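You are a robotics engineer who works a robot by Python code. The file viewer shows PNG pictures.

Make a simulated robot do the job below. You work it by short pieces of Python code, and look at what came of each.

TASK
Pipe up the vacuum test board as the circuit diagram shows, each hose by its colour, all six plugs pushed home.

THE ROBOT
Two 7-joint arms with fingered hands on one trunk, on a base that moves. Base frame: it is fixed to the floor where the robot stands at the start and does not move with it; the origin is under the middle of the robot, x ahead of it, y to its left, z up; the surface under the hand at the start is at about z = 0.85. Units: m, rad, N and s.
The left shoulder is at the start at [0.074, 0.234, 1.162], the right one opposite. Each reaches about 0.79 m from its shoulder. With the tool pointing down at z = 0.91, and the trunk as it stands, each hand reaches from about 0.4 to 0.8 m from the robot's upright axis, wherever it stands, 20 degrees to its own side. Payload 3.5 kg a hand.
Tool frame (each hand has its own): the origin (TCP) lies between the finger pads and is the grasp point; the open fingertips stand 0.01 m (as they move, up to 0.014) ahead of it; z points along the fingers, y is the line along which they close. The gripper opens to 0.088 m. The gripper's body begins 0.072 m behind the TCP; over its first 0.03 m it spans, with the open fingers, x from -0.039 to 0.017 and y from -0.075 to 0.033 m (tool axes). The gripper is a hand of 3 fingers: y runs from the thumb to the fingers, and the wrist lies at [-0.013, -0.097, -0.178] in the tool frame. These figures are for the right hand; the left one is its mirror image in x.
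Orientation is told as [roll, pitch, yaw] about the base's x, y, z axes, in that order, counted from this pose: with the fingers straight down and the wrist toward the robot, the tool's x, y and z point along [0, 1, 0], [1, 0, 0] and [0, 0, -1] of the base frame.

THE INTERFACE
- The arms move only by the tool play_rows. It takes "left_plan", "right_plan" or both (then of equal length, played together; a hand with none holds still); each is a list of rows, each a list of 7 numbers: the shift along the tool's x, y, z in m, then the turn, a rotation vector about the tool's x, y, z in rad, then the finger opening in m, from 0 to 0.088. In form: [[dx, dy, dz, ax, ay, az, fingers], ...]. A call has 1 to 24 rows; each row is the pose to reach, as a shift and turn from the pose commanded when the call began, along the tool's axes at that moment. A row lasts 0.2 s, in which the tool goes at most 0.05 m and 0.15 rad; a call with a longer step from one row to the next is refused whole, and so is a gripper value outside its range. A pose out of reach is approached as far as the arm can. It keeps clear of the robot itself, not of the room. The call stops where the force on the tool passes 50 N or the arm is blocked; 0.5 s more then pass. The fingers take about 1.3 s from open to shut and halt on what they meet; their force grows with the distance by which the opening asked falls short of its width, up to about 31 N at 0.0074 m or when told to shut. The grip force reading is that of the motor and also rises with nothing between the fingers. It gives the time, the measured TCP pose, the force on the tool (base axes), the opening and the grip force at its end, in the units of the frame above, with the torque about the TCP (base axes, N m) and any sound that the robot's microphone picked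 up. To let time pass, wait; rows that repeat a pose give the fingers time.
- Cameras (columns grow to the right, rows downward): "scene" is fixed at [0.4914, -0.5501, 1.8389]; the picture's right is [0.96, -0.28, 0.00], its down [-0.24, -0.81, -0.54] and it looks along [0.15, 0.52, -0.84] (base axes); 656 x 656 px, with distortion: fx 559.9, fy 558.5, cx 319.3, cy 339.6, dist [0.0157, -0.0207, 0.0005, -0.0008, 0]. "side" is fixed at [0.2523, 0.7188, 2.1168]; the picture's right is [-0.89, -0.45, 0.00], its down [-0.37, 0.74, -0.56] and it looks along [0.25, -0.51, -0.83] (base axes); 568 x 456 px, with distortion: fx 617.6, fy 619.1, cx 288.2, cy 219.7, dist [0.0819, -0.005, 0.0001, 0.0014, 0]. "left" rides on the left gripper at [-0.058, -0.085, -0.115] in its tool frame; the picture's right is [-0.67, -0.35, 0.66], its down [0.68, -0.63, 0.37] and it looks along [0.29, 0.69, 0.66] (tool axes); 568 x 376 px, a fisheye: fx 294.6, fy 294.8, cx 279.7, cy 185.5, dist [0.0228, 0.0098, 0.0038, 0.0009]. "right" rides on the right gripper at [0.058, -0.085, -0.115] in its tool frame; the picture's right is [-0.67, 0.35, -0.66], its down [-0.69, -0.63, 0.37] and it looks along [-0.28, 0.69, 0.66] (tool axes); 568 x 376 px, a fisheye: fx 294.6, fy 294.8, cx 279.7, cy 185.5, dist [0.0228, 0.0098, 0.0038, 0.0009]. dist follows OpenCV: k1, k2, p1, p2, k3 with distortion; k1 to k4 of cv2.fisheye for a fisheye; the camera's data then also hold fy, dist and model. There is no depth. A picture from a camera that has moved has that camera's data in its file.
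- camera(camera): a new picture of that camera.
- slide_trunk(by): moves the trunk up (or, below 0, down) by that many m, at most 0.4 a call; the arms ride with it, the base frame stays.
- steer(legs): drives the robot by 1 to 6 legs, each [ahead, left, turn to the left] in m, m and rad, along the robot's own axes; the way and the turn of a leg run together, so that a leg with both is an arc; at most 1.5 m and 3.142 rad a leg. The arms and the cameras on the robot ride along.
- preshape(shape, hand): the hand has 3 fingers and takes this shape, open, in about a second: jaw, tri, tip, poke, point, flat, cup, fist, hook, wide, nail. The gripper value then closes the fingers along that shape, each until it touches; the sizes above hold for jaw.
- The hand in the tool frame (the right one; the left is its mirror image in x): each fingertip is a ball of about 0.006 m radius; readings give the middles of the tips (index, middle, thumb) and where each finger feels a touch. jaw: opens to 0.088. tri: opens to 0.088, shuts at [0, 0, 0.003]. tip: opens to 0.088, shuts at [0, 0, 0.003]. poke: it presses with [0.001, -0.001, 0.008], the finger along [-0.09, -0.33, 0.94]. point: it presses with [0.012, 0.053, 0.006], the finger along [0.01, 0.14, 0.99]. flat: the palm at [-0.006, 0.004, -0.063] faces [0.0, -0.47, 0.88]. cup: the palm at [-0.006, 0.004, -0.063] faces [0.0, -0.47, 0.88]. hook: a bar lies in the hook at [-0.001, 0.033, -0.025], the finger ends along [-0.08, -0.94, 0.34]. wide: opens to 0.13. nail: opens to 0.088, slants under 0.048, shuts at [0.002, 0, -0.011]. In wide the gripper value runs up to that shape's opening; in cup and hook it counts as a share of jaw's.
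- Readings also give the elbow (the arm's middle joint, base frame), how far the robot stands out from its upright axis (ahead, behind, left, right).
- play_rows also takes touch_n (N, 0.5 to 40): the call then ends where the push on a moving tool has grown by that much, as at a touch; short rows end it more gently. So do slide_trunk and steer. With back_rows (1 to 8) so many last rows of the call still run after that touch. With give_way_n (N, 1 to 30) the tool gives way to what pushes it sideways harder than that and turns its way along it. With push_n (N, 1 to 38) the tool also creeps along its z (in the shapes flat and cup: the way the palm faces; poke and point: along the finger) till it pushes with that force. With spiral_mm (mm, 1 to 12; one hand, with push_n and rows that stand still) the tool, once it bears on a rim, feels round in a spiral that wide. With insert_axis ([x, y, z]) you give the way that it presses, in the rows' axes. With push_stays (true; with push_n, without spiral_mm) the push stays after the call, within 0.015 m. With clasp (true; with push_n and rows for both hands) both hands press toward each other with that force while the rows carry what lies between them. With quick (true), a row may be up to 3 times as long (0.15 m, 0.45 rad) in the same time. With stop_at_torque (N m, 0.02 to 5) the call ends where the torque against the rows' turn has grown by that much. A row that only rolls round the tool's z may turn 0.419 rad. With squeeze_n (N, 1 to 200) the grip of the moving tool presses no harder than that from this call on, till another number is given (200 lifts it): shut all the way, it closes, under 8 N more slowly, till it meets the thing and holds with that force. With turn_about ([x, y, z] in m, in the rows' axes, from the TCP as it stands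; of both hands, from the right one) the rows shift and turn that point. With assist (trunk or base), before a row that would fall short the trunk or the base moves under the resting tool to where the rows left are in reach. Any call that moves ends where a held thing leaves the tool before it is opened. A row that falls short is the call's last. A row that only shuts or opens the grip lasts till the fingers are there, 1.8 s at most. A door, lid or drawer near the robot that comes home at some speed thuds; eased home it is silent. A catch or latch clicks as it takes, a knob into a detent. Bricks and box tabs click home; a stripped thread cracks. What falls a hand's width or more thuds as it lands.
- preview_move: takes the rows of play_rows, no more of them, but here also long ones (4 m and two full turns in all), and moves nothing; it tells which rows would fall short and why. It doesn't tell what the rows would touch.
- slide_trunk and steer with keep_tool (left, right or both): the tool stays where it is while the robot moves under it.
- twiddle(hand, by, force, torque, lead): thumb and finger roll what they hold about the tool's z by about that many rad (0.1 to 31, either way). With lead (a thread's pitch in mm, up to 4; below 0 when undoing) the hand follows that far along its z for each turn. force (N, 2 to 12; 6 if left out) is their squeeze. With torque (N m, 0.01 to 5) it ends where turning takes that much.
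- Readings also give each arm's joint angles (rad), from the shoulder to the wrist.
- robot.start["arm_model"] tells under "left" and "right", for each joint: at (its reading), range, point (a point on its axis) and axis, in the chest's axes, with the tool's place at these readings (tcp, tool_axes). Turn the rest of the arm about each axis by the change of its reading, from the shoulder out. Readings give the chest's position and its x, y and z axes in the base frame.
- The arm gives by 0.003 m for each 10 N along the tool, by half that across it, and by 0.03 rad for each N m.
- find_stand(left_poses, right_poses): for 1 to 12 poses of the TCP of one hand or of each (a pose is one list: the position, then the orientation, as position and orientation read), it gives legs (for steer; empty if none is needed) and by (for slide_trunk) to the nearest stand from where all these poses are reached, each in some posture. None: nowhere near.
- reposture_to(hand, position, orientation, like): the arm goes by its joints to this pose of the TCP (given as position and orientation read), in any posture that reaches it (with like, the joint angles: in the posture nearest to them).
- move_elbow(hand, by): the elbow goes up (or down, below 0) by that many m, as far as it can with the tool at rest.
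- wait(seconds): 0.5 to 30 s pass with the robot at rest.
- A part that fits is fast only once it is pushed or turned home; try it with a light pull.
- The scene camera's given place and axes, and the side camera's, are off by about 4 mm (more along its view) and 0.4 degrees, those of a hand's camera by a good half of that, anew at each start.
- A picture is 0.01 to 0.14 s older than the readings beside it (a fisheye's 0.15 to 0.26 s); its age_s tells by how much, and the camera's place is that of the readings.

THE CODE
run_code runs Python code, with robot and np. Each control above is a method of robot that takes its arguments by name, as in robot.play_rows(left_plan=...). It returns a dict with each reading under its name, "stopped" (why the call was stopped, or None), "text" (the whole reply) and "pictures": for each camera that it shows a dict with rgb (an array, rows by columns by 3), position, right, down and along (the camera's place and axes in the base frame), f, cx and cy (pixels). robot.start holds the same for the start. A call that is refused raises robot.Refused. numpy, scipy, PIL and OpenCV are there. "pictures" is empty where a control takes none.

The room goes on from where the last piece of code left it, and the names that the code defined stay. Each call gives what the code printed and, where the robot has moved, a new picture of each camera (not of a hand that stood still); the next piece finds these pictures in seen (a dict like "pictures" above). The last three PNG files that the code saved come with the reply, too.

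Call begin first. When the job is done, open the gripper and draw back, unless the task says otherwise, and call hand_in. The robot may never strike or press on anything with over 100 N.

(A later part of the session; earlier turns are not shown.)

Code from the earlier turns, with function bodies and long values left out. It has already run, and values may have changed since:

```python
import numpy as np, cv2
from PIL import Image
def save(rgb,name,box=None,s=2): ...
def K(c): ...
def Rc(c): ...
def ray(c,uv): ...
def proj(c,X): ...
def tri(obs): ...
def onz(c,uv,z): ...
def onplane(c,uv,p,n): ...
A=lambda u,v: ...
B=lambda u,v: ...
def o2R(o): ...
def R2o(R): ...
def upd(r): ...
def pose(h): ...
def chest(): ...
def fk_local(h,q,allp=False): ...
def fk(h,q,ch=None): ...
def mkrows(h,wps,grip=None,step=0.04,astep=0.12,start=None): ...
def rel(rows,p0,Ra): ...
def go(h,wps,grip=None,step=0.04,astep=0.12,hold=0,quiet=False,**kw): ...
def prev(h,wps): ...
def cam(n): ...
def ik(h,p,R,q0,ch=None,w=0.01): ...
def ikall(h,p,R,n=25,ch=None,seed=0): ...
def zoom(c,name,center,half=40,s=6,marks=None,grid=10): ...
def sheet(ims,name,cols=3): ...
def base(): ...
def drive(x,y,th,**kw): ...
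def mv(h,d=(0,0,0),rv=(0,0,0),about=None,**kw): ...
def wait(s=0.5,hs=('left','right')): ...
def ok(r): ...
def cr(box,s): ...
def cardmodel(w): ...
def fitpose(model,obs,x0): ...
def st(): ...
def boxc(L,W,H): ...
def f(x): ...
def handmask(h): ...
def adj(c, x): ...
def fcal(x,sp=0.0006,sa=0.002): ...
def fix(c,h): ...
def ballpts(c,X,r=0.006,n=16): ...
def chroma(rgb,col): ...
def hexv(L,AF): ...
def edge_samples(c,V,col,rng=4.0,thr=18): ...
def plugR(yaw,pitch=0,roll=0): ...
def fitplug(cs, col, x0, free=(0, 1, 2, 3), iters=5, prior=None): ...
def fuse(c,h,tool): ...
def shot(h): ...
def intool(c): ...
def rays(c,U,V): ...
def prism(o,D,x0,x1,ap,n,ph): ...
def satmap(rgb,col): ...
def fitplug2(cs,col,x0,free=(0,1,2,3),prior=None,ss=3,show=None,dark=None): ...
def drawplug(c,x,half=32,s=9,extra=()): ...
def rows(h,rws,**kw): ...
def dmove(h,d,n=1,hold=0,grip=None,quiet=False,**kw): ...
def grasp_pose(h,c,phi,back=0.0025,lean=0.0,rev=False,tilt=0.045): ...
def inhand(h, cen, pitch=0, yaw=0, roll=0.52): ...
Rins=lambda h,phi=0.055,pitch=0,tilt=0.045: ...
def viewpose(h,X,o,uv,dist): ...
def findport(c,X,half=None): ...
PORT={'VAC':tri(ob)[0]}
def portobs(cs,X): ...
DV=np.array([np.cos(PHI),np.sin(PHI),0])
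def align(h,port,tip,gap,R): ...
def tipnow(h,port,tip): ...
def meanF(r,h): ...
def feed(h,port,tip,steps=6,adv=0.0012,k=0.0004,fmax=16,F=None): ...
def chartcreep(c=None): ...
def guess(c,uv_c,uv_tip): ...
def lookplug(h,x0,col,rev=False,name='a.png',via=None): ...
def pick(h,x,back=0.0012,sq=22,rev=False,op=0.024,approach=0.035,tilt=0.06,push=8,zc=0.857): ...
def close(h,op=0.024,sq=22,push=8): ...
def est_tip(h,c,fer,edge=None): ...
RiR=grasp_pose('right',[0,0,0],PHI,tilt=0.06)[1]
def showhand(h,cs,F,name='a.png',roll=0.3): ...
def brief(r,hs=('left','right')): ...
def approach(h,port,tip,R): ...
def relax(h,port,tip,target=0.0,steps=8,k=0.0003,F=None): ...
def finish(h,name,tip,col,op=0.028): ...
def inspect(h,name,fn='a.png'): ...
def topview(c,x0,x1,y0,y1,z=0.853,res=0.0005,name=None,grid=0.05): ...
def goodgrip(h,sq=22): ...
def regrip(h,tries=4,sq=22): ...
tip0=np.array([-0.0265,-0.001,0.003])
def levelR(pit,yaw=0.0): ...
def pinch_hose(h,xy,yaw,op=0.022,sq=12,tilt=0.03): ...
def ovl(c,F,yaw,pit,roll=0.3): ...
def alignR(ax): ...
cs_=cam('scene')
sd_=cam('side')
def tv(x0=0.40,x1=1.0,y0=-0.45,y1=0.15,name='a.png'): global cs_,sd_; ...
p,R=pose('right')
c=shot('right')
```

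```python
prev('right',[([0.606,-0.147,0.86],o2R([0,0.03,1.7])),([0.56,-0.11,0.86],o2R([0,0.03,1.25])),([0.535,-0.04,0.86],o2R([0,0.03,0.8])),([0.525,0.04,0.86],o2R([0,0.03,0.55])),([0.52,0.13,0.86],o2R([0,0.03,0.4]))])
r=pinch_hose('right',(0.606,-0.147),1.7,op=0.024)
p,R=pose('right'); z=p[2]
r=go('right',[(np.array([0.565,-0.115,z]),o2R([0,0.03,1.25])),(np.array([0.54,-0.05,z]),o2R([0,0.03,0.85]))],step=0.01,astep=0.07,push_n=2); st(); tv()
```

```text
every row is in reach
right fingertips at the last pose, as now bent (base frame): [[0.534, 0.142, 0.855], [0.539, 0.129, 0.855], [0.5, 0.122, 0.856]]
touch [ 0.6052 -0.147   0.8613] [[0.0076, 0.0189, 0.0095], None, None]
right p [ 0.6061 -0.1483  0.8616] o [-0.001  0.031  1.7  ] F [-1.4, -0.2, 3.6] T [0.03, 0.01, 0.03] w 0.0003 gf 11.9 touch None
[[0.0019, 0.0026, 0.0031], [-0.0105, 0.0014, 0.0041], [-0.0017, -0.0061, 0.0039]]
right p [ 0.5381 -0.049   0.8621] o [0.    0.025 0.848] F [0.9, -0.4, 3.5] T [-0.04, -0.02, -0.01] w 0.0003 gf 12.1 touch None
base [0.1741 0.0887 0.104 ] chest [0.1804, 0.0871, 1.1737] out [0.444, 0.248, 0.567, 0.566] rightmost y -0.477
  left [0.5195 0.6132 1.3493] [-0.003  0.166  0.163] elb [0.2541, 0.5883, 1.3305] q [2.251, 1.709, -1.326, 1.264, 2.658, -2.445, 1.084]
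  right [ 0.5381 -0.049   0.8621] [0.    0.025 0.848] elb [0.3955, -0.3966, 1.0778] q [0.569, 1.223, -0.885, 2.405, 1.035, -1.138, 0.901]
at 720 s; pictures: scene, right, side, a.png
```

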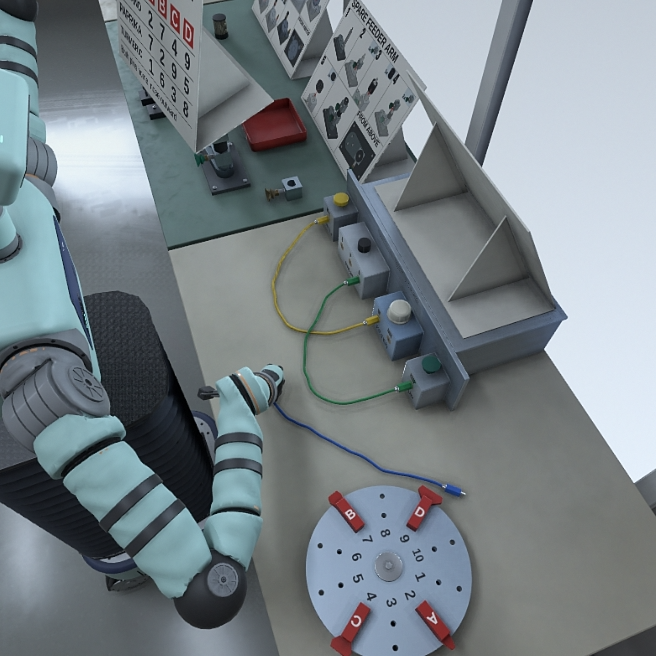

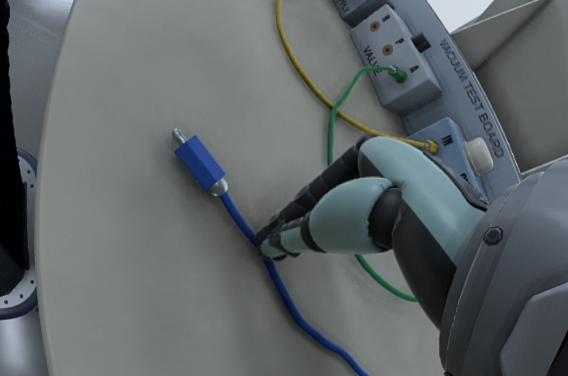

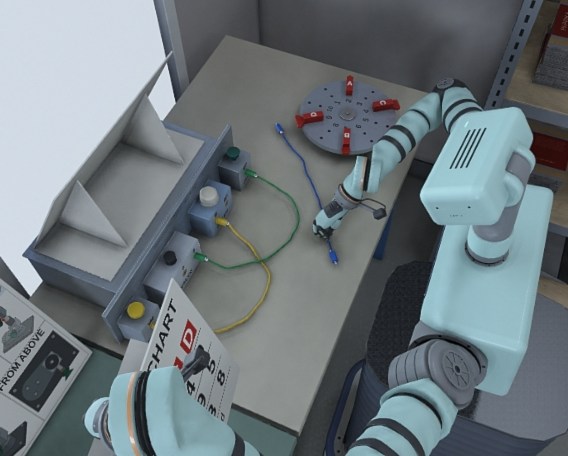

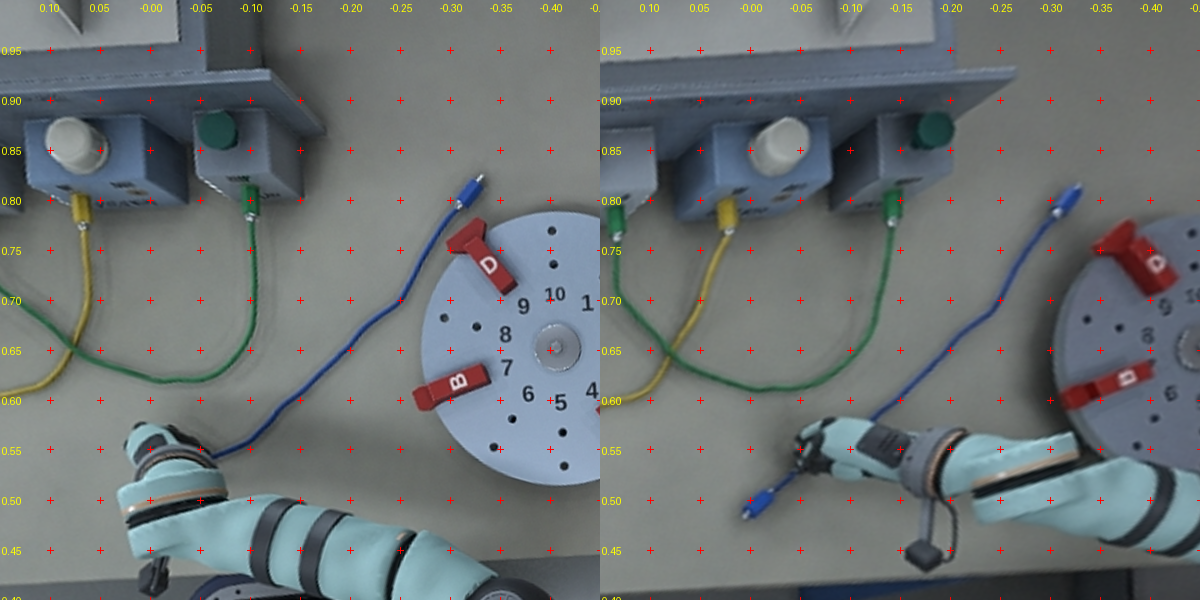

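```python
r=go('right',[(np.array([0.525,0.04,z]),o2R([0,0.03,0.6])),(np.array([0.52,0.14,z]),o2R([0,0.03,0.35]))],step=0.012,astep=0.07,push_n=2); st(); tv(y0=-0.35,y1=0.3)
```

```text
right p [0.5201 0.1406 0.8631] o [-0.004  0.036  0.354] F [0.3, -0.9, 1.8] T [0.0, 0.04, 0.01] w 0.0003 gf 12.2 touch None
base [0.1741 0.0887 0.104 ] chest [0.1809, 0.0891, 1.1741] out [0.444, 0.248, 0.569, 0.351] rightmost y -0.262
  left [0.5202 0.6145 1.3486] [-0.003  0.166  0.163] elb [0.2541, 0.5883, 1.3305] q [2.253, 1.709, -1.326, 1.267, 2.658, -2.445, 1.087]
  right [0.5201 0.1406 0.8631] [-0.004  0.036  0.354] elb [0.4475, -0.1731, 0.9419] q [0.733, 0.321, -1.059, 2.159, 0.983, -2.265, 1.939]
at 724 s; pictures: scene, right, side, a.png
```

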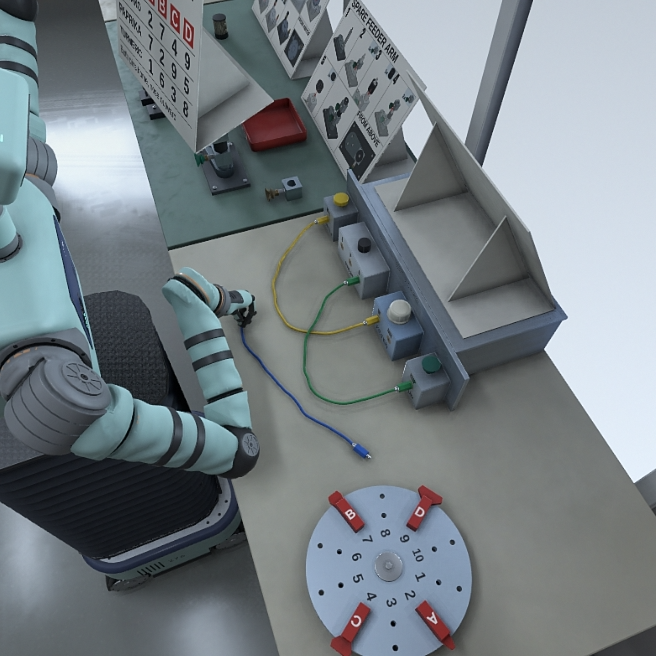

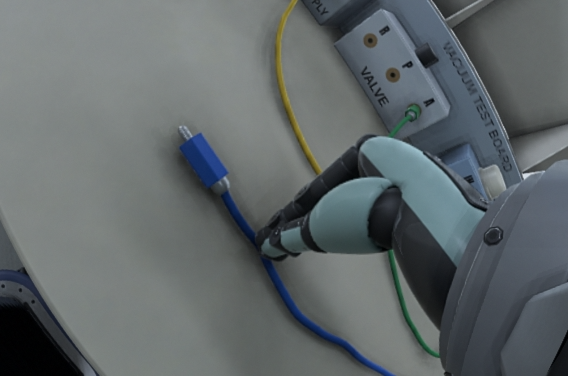

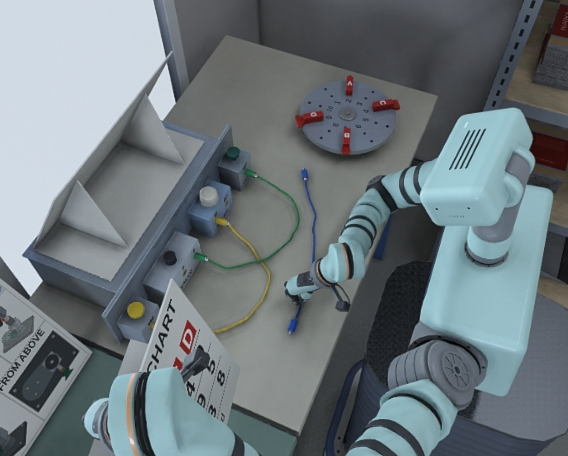

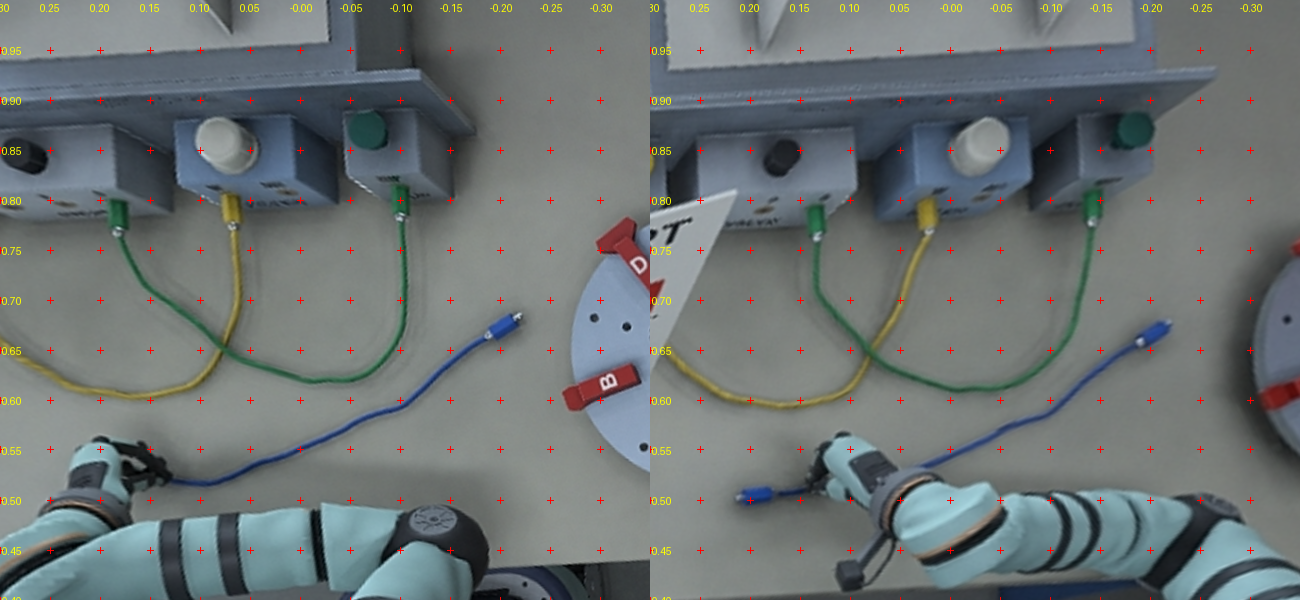

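```python
r=upd(robot.move_elbow(hand='right',by=0.12)); print(r['stopped']); st()
for yaw in (0.0,-0.4,-0.8,2.2,2.6,3.0):
    s=ikall('right',[0.53,0.17,0.861],o2R([0,0.03,yaw]),n=16)
    print('yaw',yaw)
    for m,q,e in s[:5]: print('   ',round(m,2),np.round(q,2),np.round(e,2))
prev('right',[([0.52,0.14,z],o2R([0,0.03,a])) for a in (0.0,-0.3,-0.6,-0.9)])
```

```text
None
base [0.1741 0.0887 0.104 ] chest [0.181, 0.0891, 1.1743] out [0.444, 0.248, 0.569, 0.357] rightmost y -0.268
  left [0.5204 0.6143 1.3485] [-0.003  0.166  0.163] elb [0.2595, 0.5927, 1.3328] q [2.253, 1.709, -1.326, 1.267, 2.658, -2.445, 1.087]
  right [0.5204 0.1409 0.8631] [-0.003  0.031  0.353] elb [0.5377, -0.1715, 1.0605] q [1.204, 0.489, -1.445, 2.169, 1.131, -1.988, 2.304]
yaw 0.0
    0.33 [ 1.99  0.18 -2.01  1.96 -2.54  1.43 -1.03] [ 0.53 -0.01  1.25]
    0.29 [ 0.88  0.19 -1.15  1.96  2.27  2.57 -2.67] [ 0.47 -0.12  0.96]
    0.26 [ 0.77  0.13 -1.07  1.95  1.1  -2.6   2.44] [ 0.44 -0.11  0.94]
    0.25 [ 1.92  0.21 -1.96  1.96 -2.61  1.53 -1.12] [ 0.54 -0.03  1.23]
    0.15 [ 0.76  0.12 -1.06  1.95  2.09  2.6  -2.86] [ 0.44 -0.11  0.94]
yaw -0.4
    0.46 [ 2.06  0.06 -2.03  1.82 -2.22  1.47 -0.83] [0.51 0.02 1.26]
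    0.05 [ 1.65  0.2  -1.71  1.83 -2.81  2.07 -1.29] [ 0.55 -0.05  1.16]
    0.04 [ 0.31 -0.36 -0.76  1.79  0.19 -2.49  2.  ] [ 0.29 -0.01  0.9 ]
    0.04 [ 0.31 -0.36 -0.76  1.79  0.18 -2.48  2.  ] [ 0.29 -0.01  0.9 ]
    0.04 [ 0.3  -0.37 -0.76  1.79  0.17 -2.48  1.99] [ 0.29 -0.01  0.9 ]
yaw -0.8
    0.4 [ 2.05  0.   -2.01  1.65 -1.98  1.57 -0.72] [0.51 0.03 1.25]
    0.11 [ 1.62  0.12 -1.65  1.66 -2.76  2.27 -1.16] [ 0.54 -0.03  1.14]
    0.07 [ 2.05  0.   -2.01  1.65  2.08 -1.58 -2.93] [0.51 0.03 1.25]
    0.04 [ 1.59  0.13 -1.62  1.66 -2.82  2.32 -1.2 ] [ 0.54 -0.03  1.14]
    0.03 [ 1.36  0.12 -1.43  1.66  2.8   2.83 -1.75] [ 0.53 -0.05  1.07]
yaw 2.2
    0.84 [ 1.1   0.47 -1.12  1.67  1.94 -1.42 -0.45] [ 0.53 -0.18  1.04]
    0.84 [ 1.18  0.5  -1.21  1.67 -1.9   1.31  1.92] [ 0.54 -0.18  1.06]
    0.81 [ 1.01  0.41 -0.99  1.67  1.91 -1.58 -0.4 ] [ 0.51 -0.17  1.01]
    0.62 [ 1.77  0.5  -1.95  1.67 -0.87  0.6   1.75] [ 0.56 -0.12  1.22]
    0.43 [ 0.68  0.03 -0.51  1.65  1.81 -2.3  -0.21] [ 0.42 -0.1   0.93]
yaw 2.6
    0.85 [ 1.38  0.44 -1.41  1.5  -1.58  1.37  1.42] [ 0.55 -0.14  1.11]
    0.72 [ 1.07  0.32 -0.99  1.49  2.15 -1.85 -0.69] [ 0.52 -0.14  1.02]
    0.68 [ 1.73  0.42 -1.88  1.5  -0.92  0.99  1.26] [ 0.56 -0.1   1.2 ]
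    0.66 [ 1.18  0.38 -1.15  1.5   2.2  -1.65 -0.78] [ 0.53 -0.14  1.05]
    0.38 [ 0.81  0.04 -0.57  1.48  2.1  -2.48 -0.39] [ 0.45 -0.09  0.95]
yaw 3.0
    0.73 [ 1.48  0.33 -1.51  1.34 -1.54  1.6   0.93] [ 0.56 -0.1   1.12]
    0.67 [ 1.76  0.29 -1.9   1.34 -0.99  1.31  0.82] [ 0.56 -0.06  1.19]
    0.36 [ 1.96  0.18 -2.21  1.33 -0.51  1.18  0.59] [ 0.54 -0.02  1.24]
    0.23 [ 0.96  0.05 -0.71  1.33  2.36 -2.63 -0.58] [ 0.48 -0.07  0.98]
    0.04 [ 0.99  0.08 -0.76  1.33 -2.82  2.53  0.48] [ 0.49 -0.08  0.99]
right hand would fall short: row 3, 4 (row 3: the arm would meet the robot's body; short by 0.0 m and 0.297 rad; another posture of the arm reaches the last pose; with assist the robot looks for a place from which the rows are in reach)
right fingertips at the last pose, as now bent (base frame): [[0.521, 0.14, 0.857], [0.513, 0.133, 0.857], [0.517, 0.138, 0.857]]
at 725 s; pictures: scene, side
```

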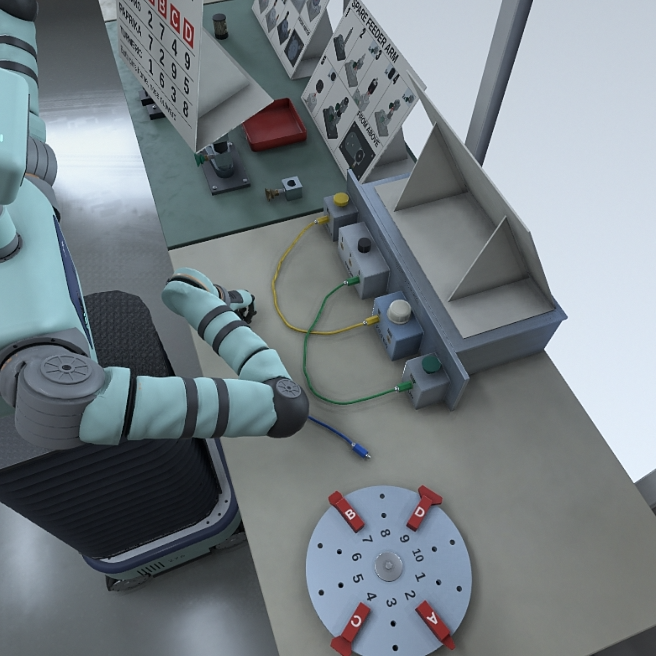

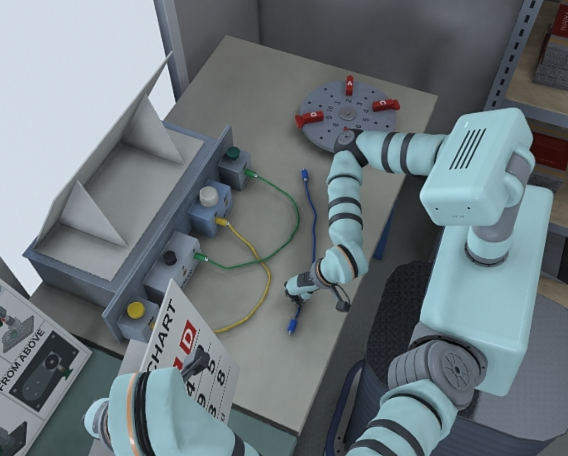

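```python
r=dmove('right',[0,0,0.002],grip=0.026,hold=4)
r=ok(dmove('right',[0,0,0.05],n=3))
r=ok(go('right',([0.57,0.03,1.04],o2R([0,0,1.0])),step=0.03)); st()
r=upd(robot.reposture_to(hand='right',position=[0.55,0.06,1.04],orientation=[0,0,2.4],like=[1.5,0.8,-1.4,1.7,-1.5,1.3,1.5])); print(r['stopped']); st()
tv(y0=-0.35,y1=0.3); chartcreep()
```

```text
right p [0.5212 0.1397 0.864 ] o [-0.002  0.035  0.355] F [-0.4, -0.4, 0.8] T [0.0, -0.01, 0.01] w 0.0279 gf 0.0 touch None
right p [0.5191 0.1403 0.9124] o [-0.002  0.035  0.355] F [-0.6, -0.1, -0.1] T [0.01, -0.03, 0.02] w 0.028 gf 0.0 touch None
right p [0.5682 0.0296 1.0411] o [-0.004 -0.006  1.001] F [0.2, 0.7, 0.3] T [0.01, 0.0, 0.03] w 0.028 gf 0.1 touch None
base [0.1741 0.0887 0.104 ] chest [0.1806, 0.0875, 1.1756] out [0.444, 0.248, 0.567, 0.523] rightmost y -0.434
  left [0.5202 0.6132 1.3469] [-0.003  0.166  0.163] elb [0.2522, 0.5869, 1.3326] q [2.25, 1.71, -1.326, 1.267, 2.656, -2.44, 1.082]
  right [0.5682 0.0296 1.0411] [-0.004 -0.006  1.001] elb [0.4885, -0.3403, 1.177] q [1.253, 1.175, -0.883, 2.358, 1.698, -1.37, 0.986]
None
base [0.1741 0.0887 0.104 ] chest [0.1827, 0.0871, 1.1755] out [0.498, 0.248, 0.568, 0.45] rightmost y -0.361
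  left [0.5203 0.6135 1.3468] [-0.003  0.166  0.163] elb [0.2522, 0.5869, 1.3326] q [2.25, 1.71, -1.321, 1.269, 2.66, -2.447, 1.089]
  right [0.5509 0.0604 1.04  ] [ 0.003 -0.003  2.398] elb [0.5362, -0.2701, 1.2219] q [1.588, 0.977, -1.26, 1.885, -1.306, 1.485, 1.555]
chart shift px [(3, -1), (0, -2), (-2, -5), (-5, -7), (-3, 0)] [[-0.005, 0.0026, 0.0026], [0.0091, 0.0019, 0.0035], [-0.0001, -0.0059, 0.0026]] [0.5203, 0.6135, 1.3468]
at 733 s; pictures: scene, right, side, a.png
```

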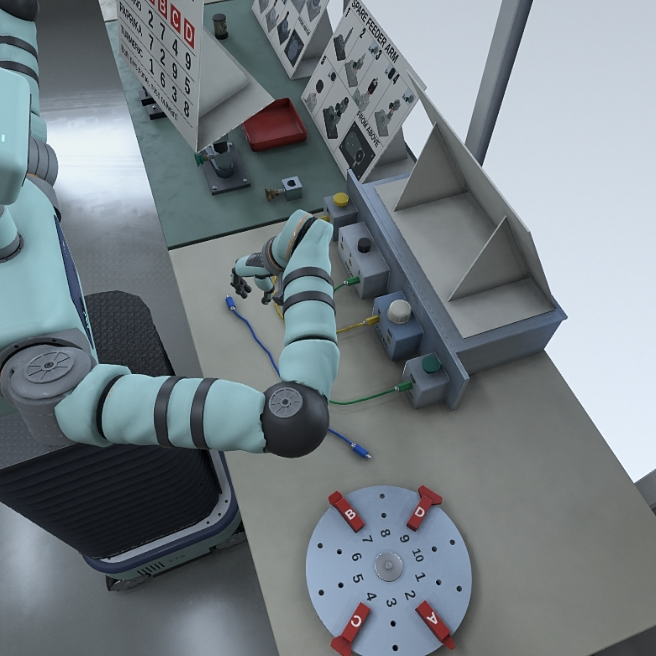

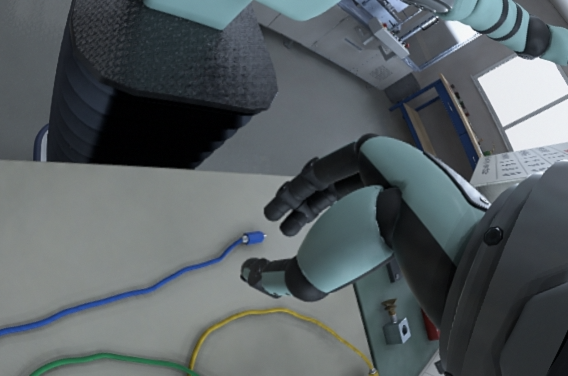

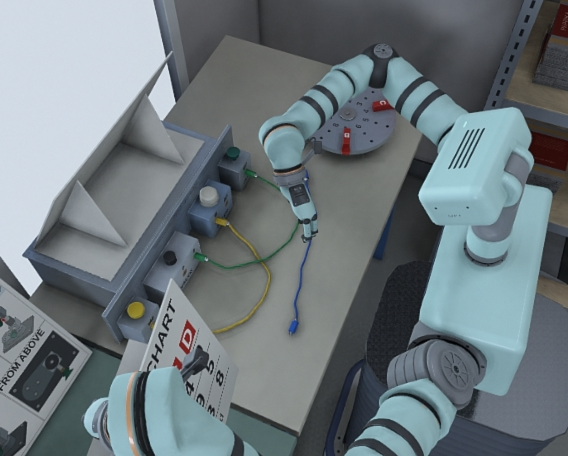

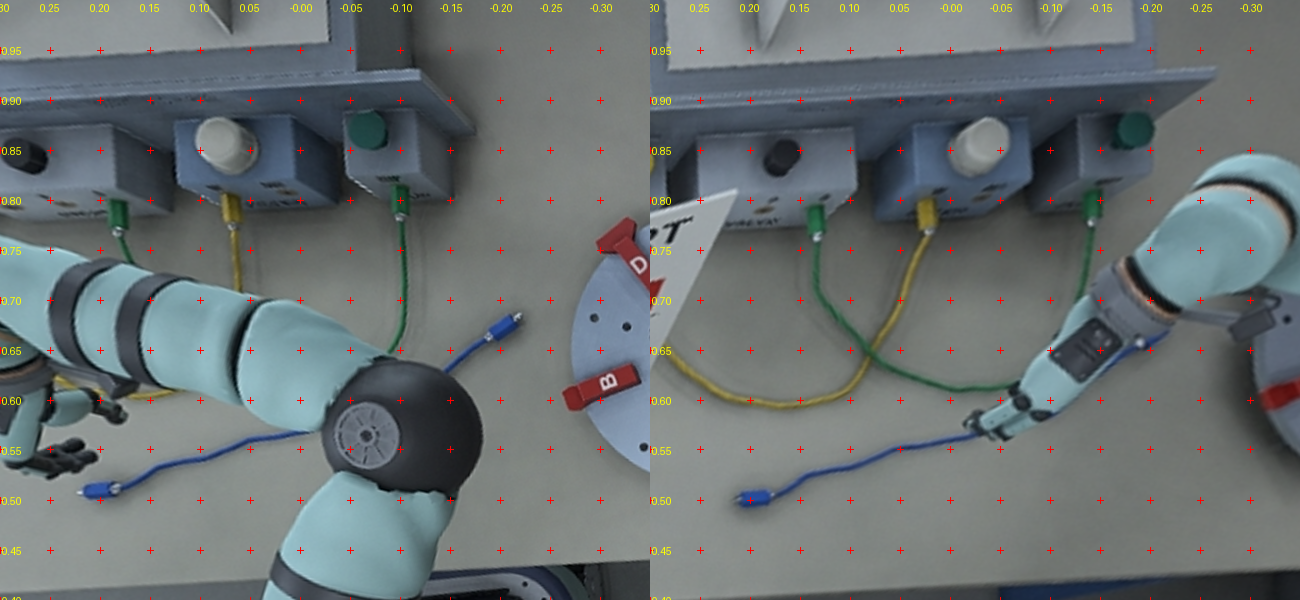

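```python
x0=np.array([0.506,0.20,0.857,1.62])
pg,Rg=grasp_pose('right',x0[:3],x0[3],tilt=-0.05)
preP=PORT['P']-0.02*DV-RiR@tip0
prev('right',[(pg+[0,0,0.05],Rg),(pg,Rg),(pg+[0,0,0.06],Rg),([0.60,0.20,0.94],o2R([0,0,2.4])),([0.70,0.20,0.93],RiR),(preP,RiR),(preP+0.035*DV,RiR)])
x,c=lookplug('right',x0,'b'); st()
```

```text
every row is in reach
right fingertips at the last pose, as now bent (base frame): [[0.763, 0.221, 0.898], [0.777, 0.222, 0.898], [0.77, 0.182, 0.897]]
err [-0.0007  0.0014 -0.0024] [-0.004   0.0019  0.0014] [1.628, 0.168, -1.538, 1.243, -1.419, 1.719, 0.778] [0.548, -0.0417, 1.1523]
plug [0.5087 0.1974 0.857  1.6625] 0.074
base [0.1741 0.0887 0.104 ] chest [0.1818, 0.0888, 1.1745] out [0.492, 0.248, 0.569, 0.305] rightmost y -0.216
  left [0.5206 0.6137 1.3466] [-0.003  0.166  0.163] elb [0.2522, 0.5869, 1.3326] q [2.251, 1.709, -1.321, 1.271, 2.662, -2.45, 1.094]
  right [0.4944 0.2184 0.8986] [-0.002 -0.041 -3.091] elb [0.548, -0.0417, 1.1523] q [1.628, 0.168, -1.538, 1.243, -1.419, 1.719, 0.778]
at 735 s; pictures: scene, right, side, a.png
```

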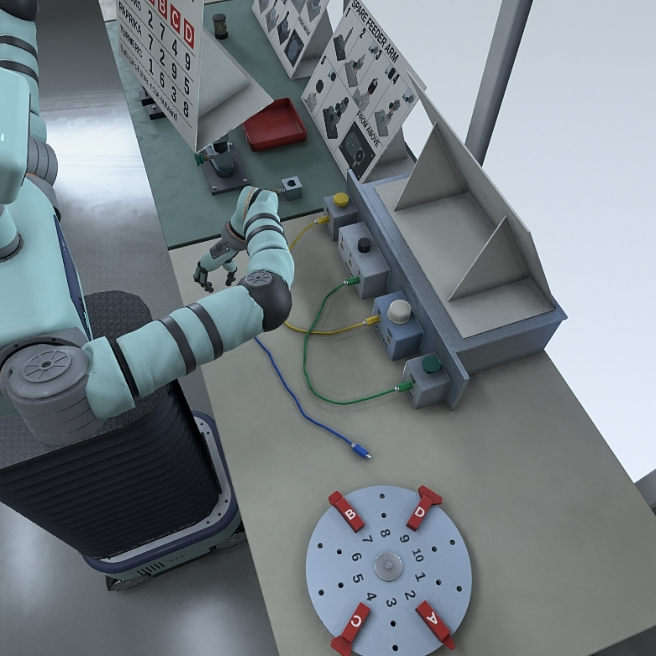

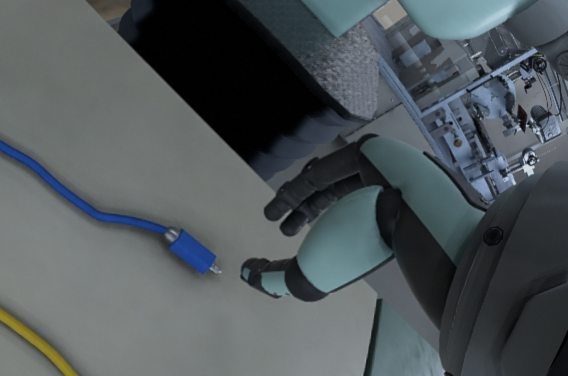

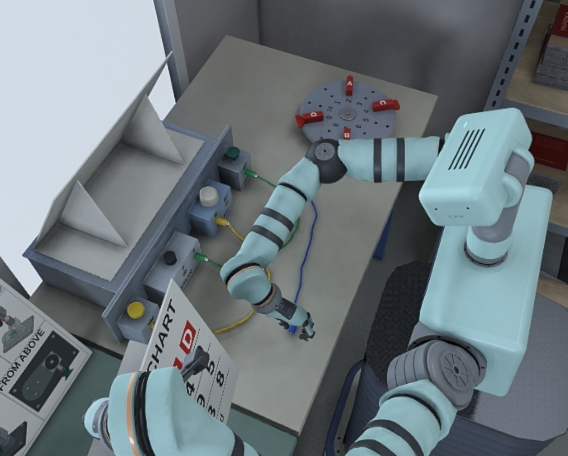

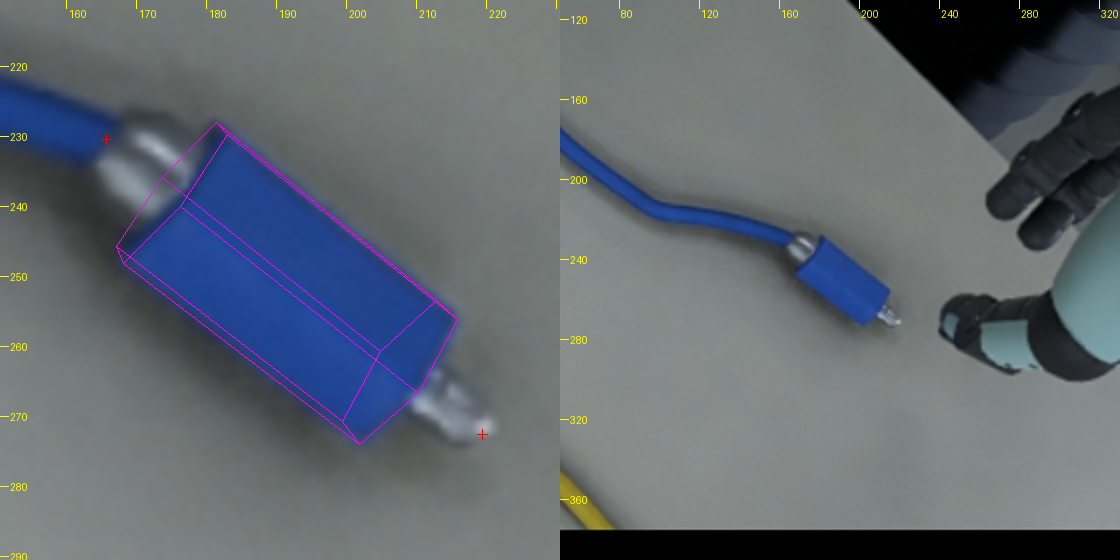

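```python
r=pick('right',x,back=0.001,tilt=-0.05); print('good',goodgrip('right'))
c0=shot('right')
if goodgrip('right'):
    r=ok(dmove('right',[0,0,0.02],n=4)); print(r['right_fingertips'])
c1=shot('right'); F=est_tip('right',c1,(251,226)); showhand('right',[c0,c1],F,name='b.png')
```

```text
pre err [ 0.001  -0.001  -0.0002]
touch z [0.5097 0.1931 0.8609] True [[0.0088, 0.0198, 0.0103], [-0.006, 0.0172, 0.0101], None]
pressed [-0.8, 0.7, 9.9] [[0.0094, 0.018, 0.01], [-0.0062, 0.0162, 0.0098], None]
right p [0.51   0.193  0.8611] o [-0.002  0.055 -3.05 ] F [0.2, -0.1, 9.0] T [-0.04, 0.02, -0.05] w 0.0092 gf 22.4 touch [[0.0018, 0.0069, 0.0038], [-0.0082, 0.0056, 0.002], [-0.0005, -0.0087, 0.0027]]
[[0.0006, 0.0095, 0.0023], [-0.0093, 0.008, 0.0015], [-0.0002, -0.0119, 0.0014]]
good True
right p [0.5115 0.1925 0.8773] o [-0.002  0.055 -3.05 ] F [-0.8, 0.1, -0.9] T [-0.01, -0.02, -0.02] w 0.0067 gf 22.3 touch [[0.0031, 0.006, 0.0041], [-0.0091, 0.0059, 0.0016], [-0.0011, -0.0086, 0.0024]]
[[0.0019, 0.01, 0.0027], [-0.009, 0.0094, 0.0027], [-0.0011, -0.0108, 0.0023]]
ferrule in tool [ 0.0122 -0.0009  0.0019]
at 746 s; pictures: scene, right, side, b.png
```

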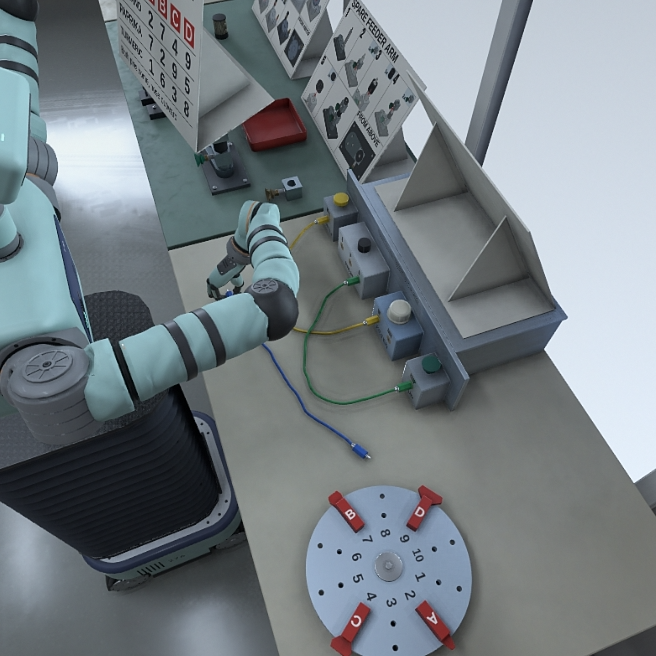

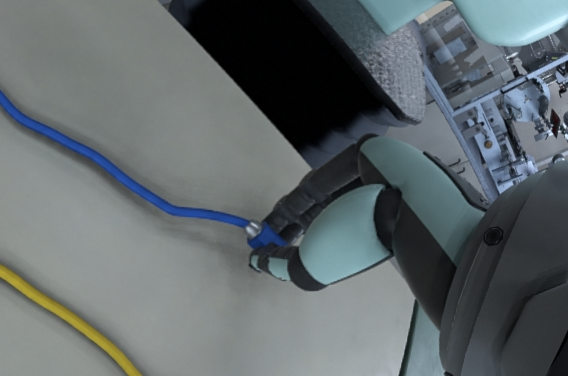

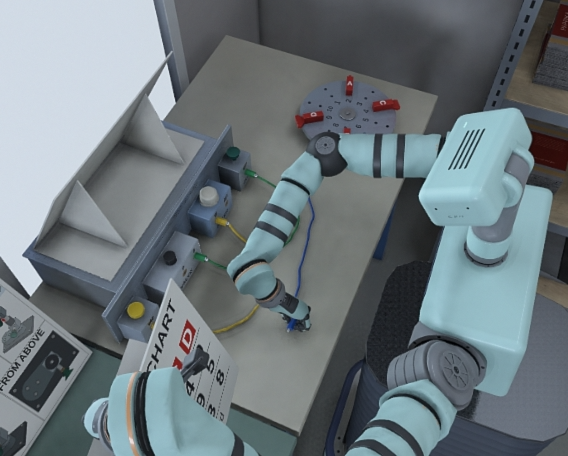

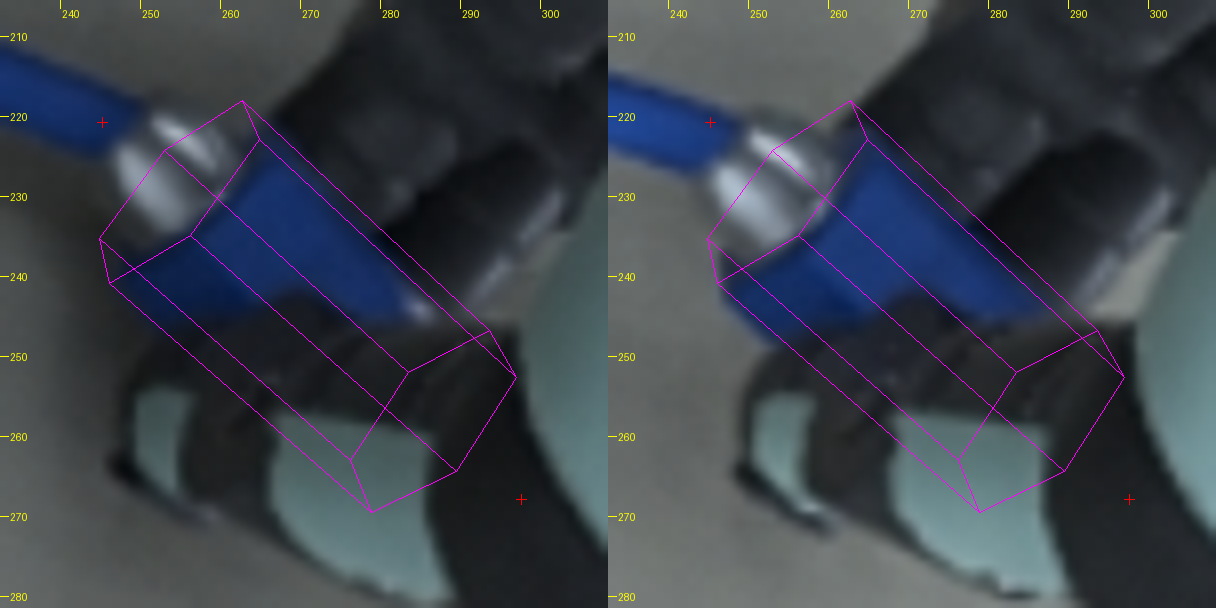

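```python
tip=np.array([-0.0275,-0.0015,0.004])
pre=PORT['P']-0.02*DV-RiR@tip
r=ok(go('right',[([0.53,0.19,0.93],o2R([0,0,2.9])),([0.60,0.195,0.945],o2R([0,0,2.25])),([0.69,0.20,0.93],RiR),(pre-0.015*DV,RiR),(pre,RiR)],step=0.02,astep=0.09,hold=1)); print(r['right_fingertips']); st()
c1=shot('right')
im=zoom(c1,None,(268,235),28,16); a=np.array(im).astype(float); Image.fromarray(np.clip(a*2.0,0,255).astype(np.uint8)).save('b.png')
F=onplane(intool(c1),(252.5,229),[0,-0.0003,0],[0,1,0]); print(F)
sheet([ovl(c1,F,y_,p_) for y_,p_ in ((0,0),(-0.05,0),(-0.05,0.05),(-0.05,0.1))],'a.png',2)
```

```text
right p [0.7318 0.1996 0.8997] o [ 0.001 -0.061  1.625] F [0.0, -0.3, -0.4] T [-0.01, -0.01, -0.03] w 0.0049 gf 14.9 touch [[0.004, 0.007, 0.0031], [-0.0102, 0.0075, 0.0042], [-0.0047, -0.0068, 0.0019]]
[[0.0041, 0.0074, 0.0025], [-0.0106, 0.0092, 0.0041], [-0.0049, -0.0094, 0.0025]]
base [0.1741 0.0887 0.104 ] chest [0.1824, 0.0878, 1.1747] out [0.625, 0.248, 0.569, 0.314] rightmost y -0.225
  left [0.52   0.6133 1.3484] [-0.003  0.166  0.163] elb [0.2546, 0.59, 1.3309] q [2.253, 1.71, -1.321, 1.271, 2.663, -2.45, 1.094]
  right [0.7318 0.1996 0.8997] [ 0.001 -0.061  1.625] elb [0.5569, -0.1186, 1.1244] q [1.452, 0.393, -1.314, 0.949, -1.419, 1.044, 1.939]
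[ 0.0098 -0.0003  0.0039]
0 0 axis [-1. -0.  0.] tip [-0.0282 -0.0003  0.0039]
-0.05 0 axis [-0.9988 -0.05    0.    ] tip [-0.0281 -0.0022  0.0039]
-0.05 0.05 axis [-0.9975 -0.0499  0.05  ] tip [-0.0281 -0.0022  0.0058]
-0.05 0.1 axis [-0.9938 -0.0497  0.0998] tip [-0.0279 -0.0022  0.0076]
at 751 s; pictures: scene, right, side, b.png, a.png
```

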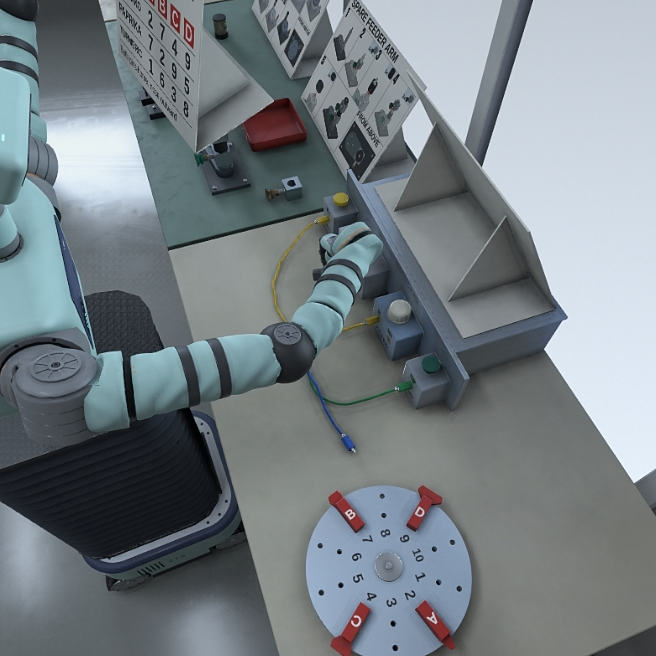

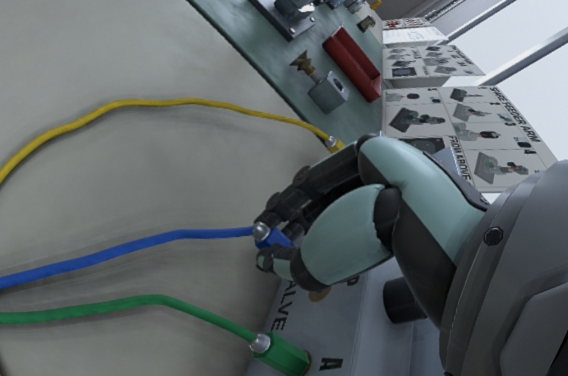

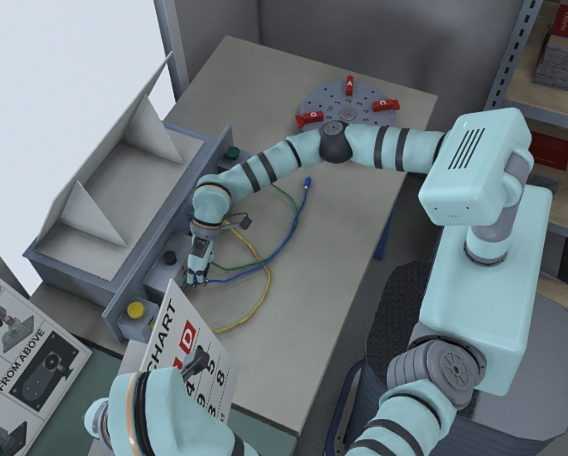

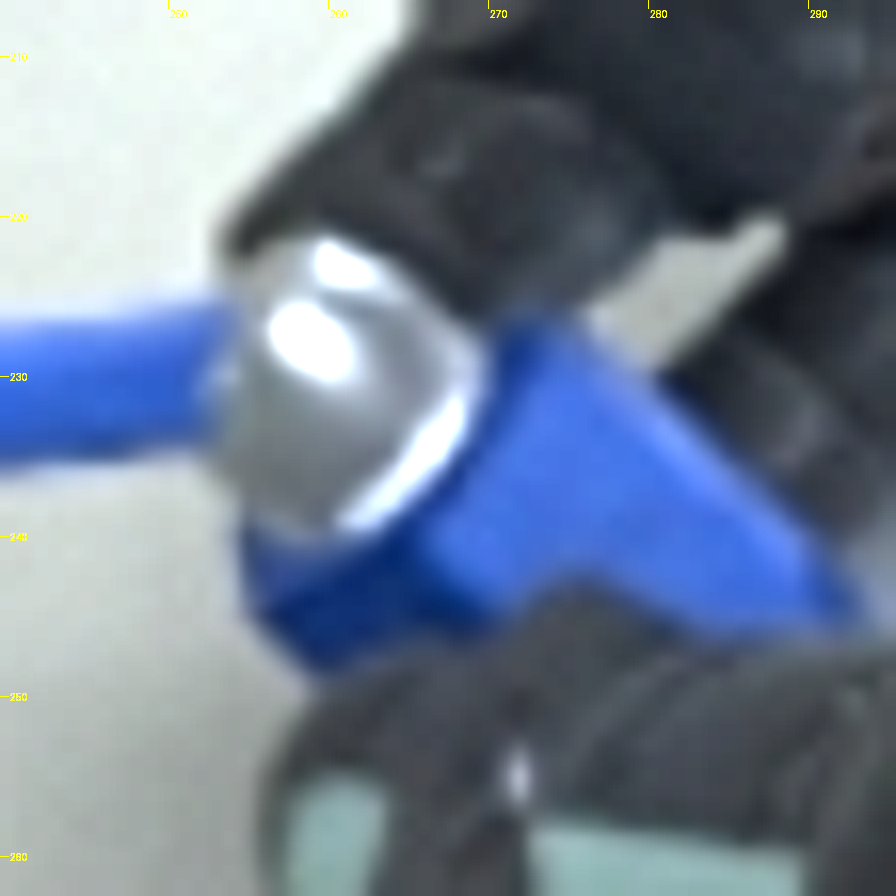

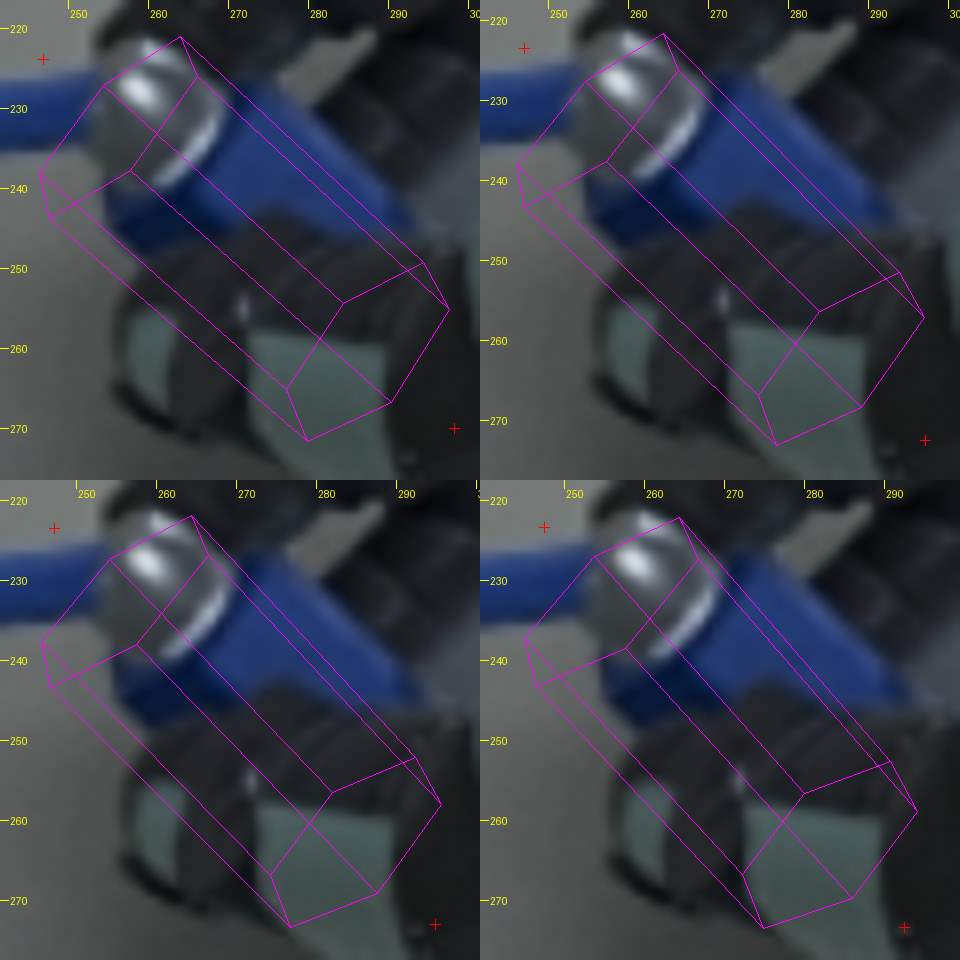

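```python
r=ok(go('right',([0.70,0.215,0.875],o2R([0,-0.03,1.65])),step=0.012,astep=0.06))
r=dmove('right',[0,0,-0.017],n=12,touch_n=2.5)
r=dmove('right',[0,0,0],grip=0.028,hold=4)
r=ok(dmove('right',[0,0,0.04],n=4))
p,R=pose('right'); x0=np.array([p[0]+0.008,p[1],0.857,0.06])
x,c=lookplug('right',x0,'b')
```

```text
right p [0.7012 0.2165 0.8748] o [ 0.    -0.024  1.654] F [0.2, 0.7, 0.9] T [0.01, 0.0, 0.0] w 0.0038 gf 14.5 touch [[0.0072, 0.0048, 0.0033], [-0.0083, 0.0076, 0.0042], [-0.0041, -0.0067, 0.0036]]
right p [0.6998 0.2145 0.8606] o [ 0.    -0.024  1.654] F [-0.8, 0.1, 0.2] T [0.01, -0.02, 0.0] w 0.0037 gf 18.6 touch [[0.003, 0.0062, 0.0021], [-0.0098, 0.0074, 0.0041], [-0.0048, -0.0069, 0.0018]]
STOPPED: stopped in row 12 (right hand): the force on the tool changed by as much as was asked; the commanded pose now 
right p [0.6998 0.2144 0.8605] o [ 0.    -0.024  1.654] F [-0.4, -0.1, 0.1] T [-0.02, 0.0, -0.01] w 0.0297 gf 0.1 touch None
right p [0.6993 0.2153 0.9015] o [-0.002 -0.024  1.654] F [-0.4, -0.9, 0.8] T [0.01, -0.03, -0.02] w 0.0297 gf 0.1 touch None
err [ 0.0003  0.0009 -0.0023] [ 0.004  -0.0039 -0.0018] [1.484, 0.314, -1.332, 0.883, -1.421, 1.044, 1.962] [0.5543, -0.0929, 1.1255]
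plug [ 0.7126  0.2153  0.857  -0.1261] 0.314
at 760 s; pictures: scene, right, side, a.png
```

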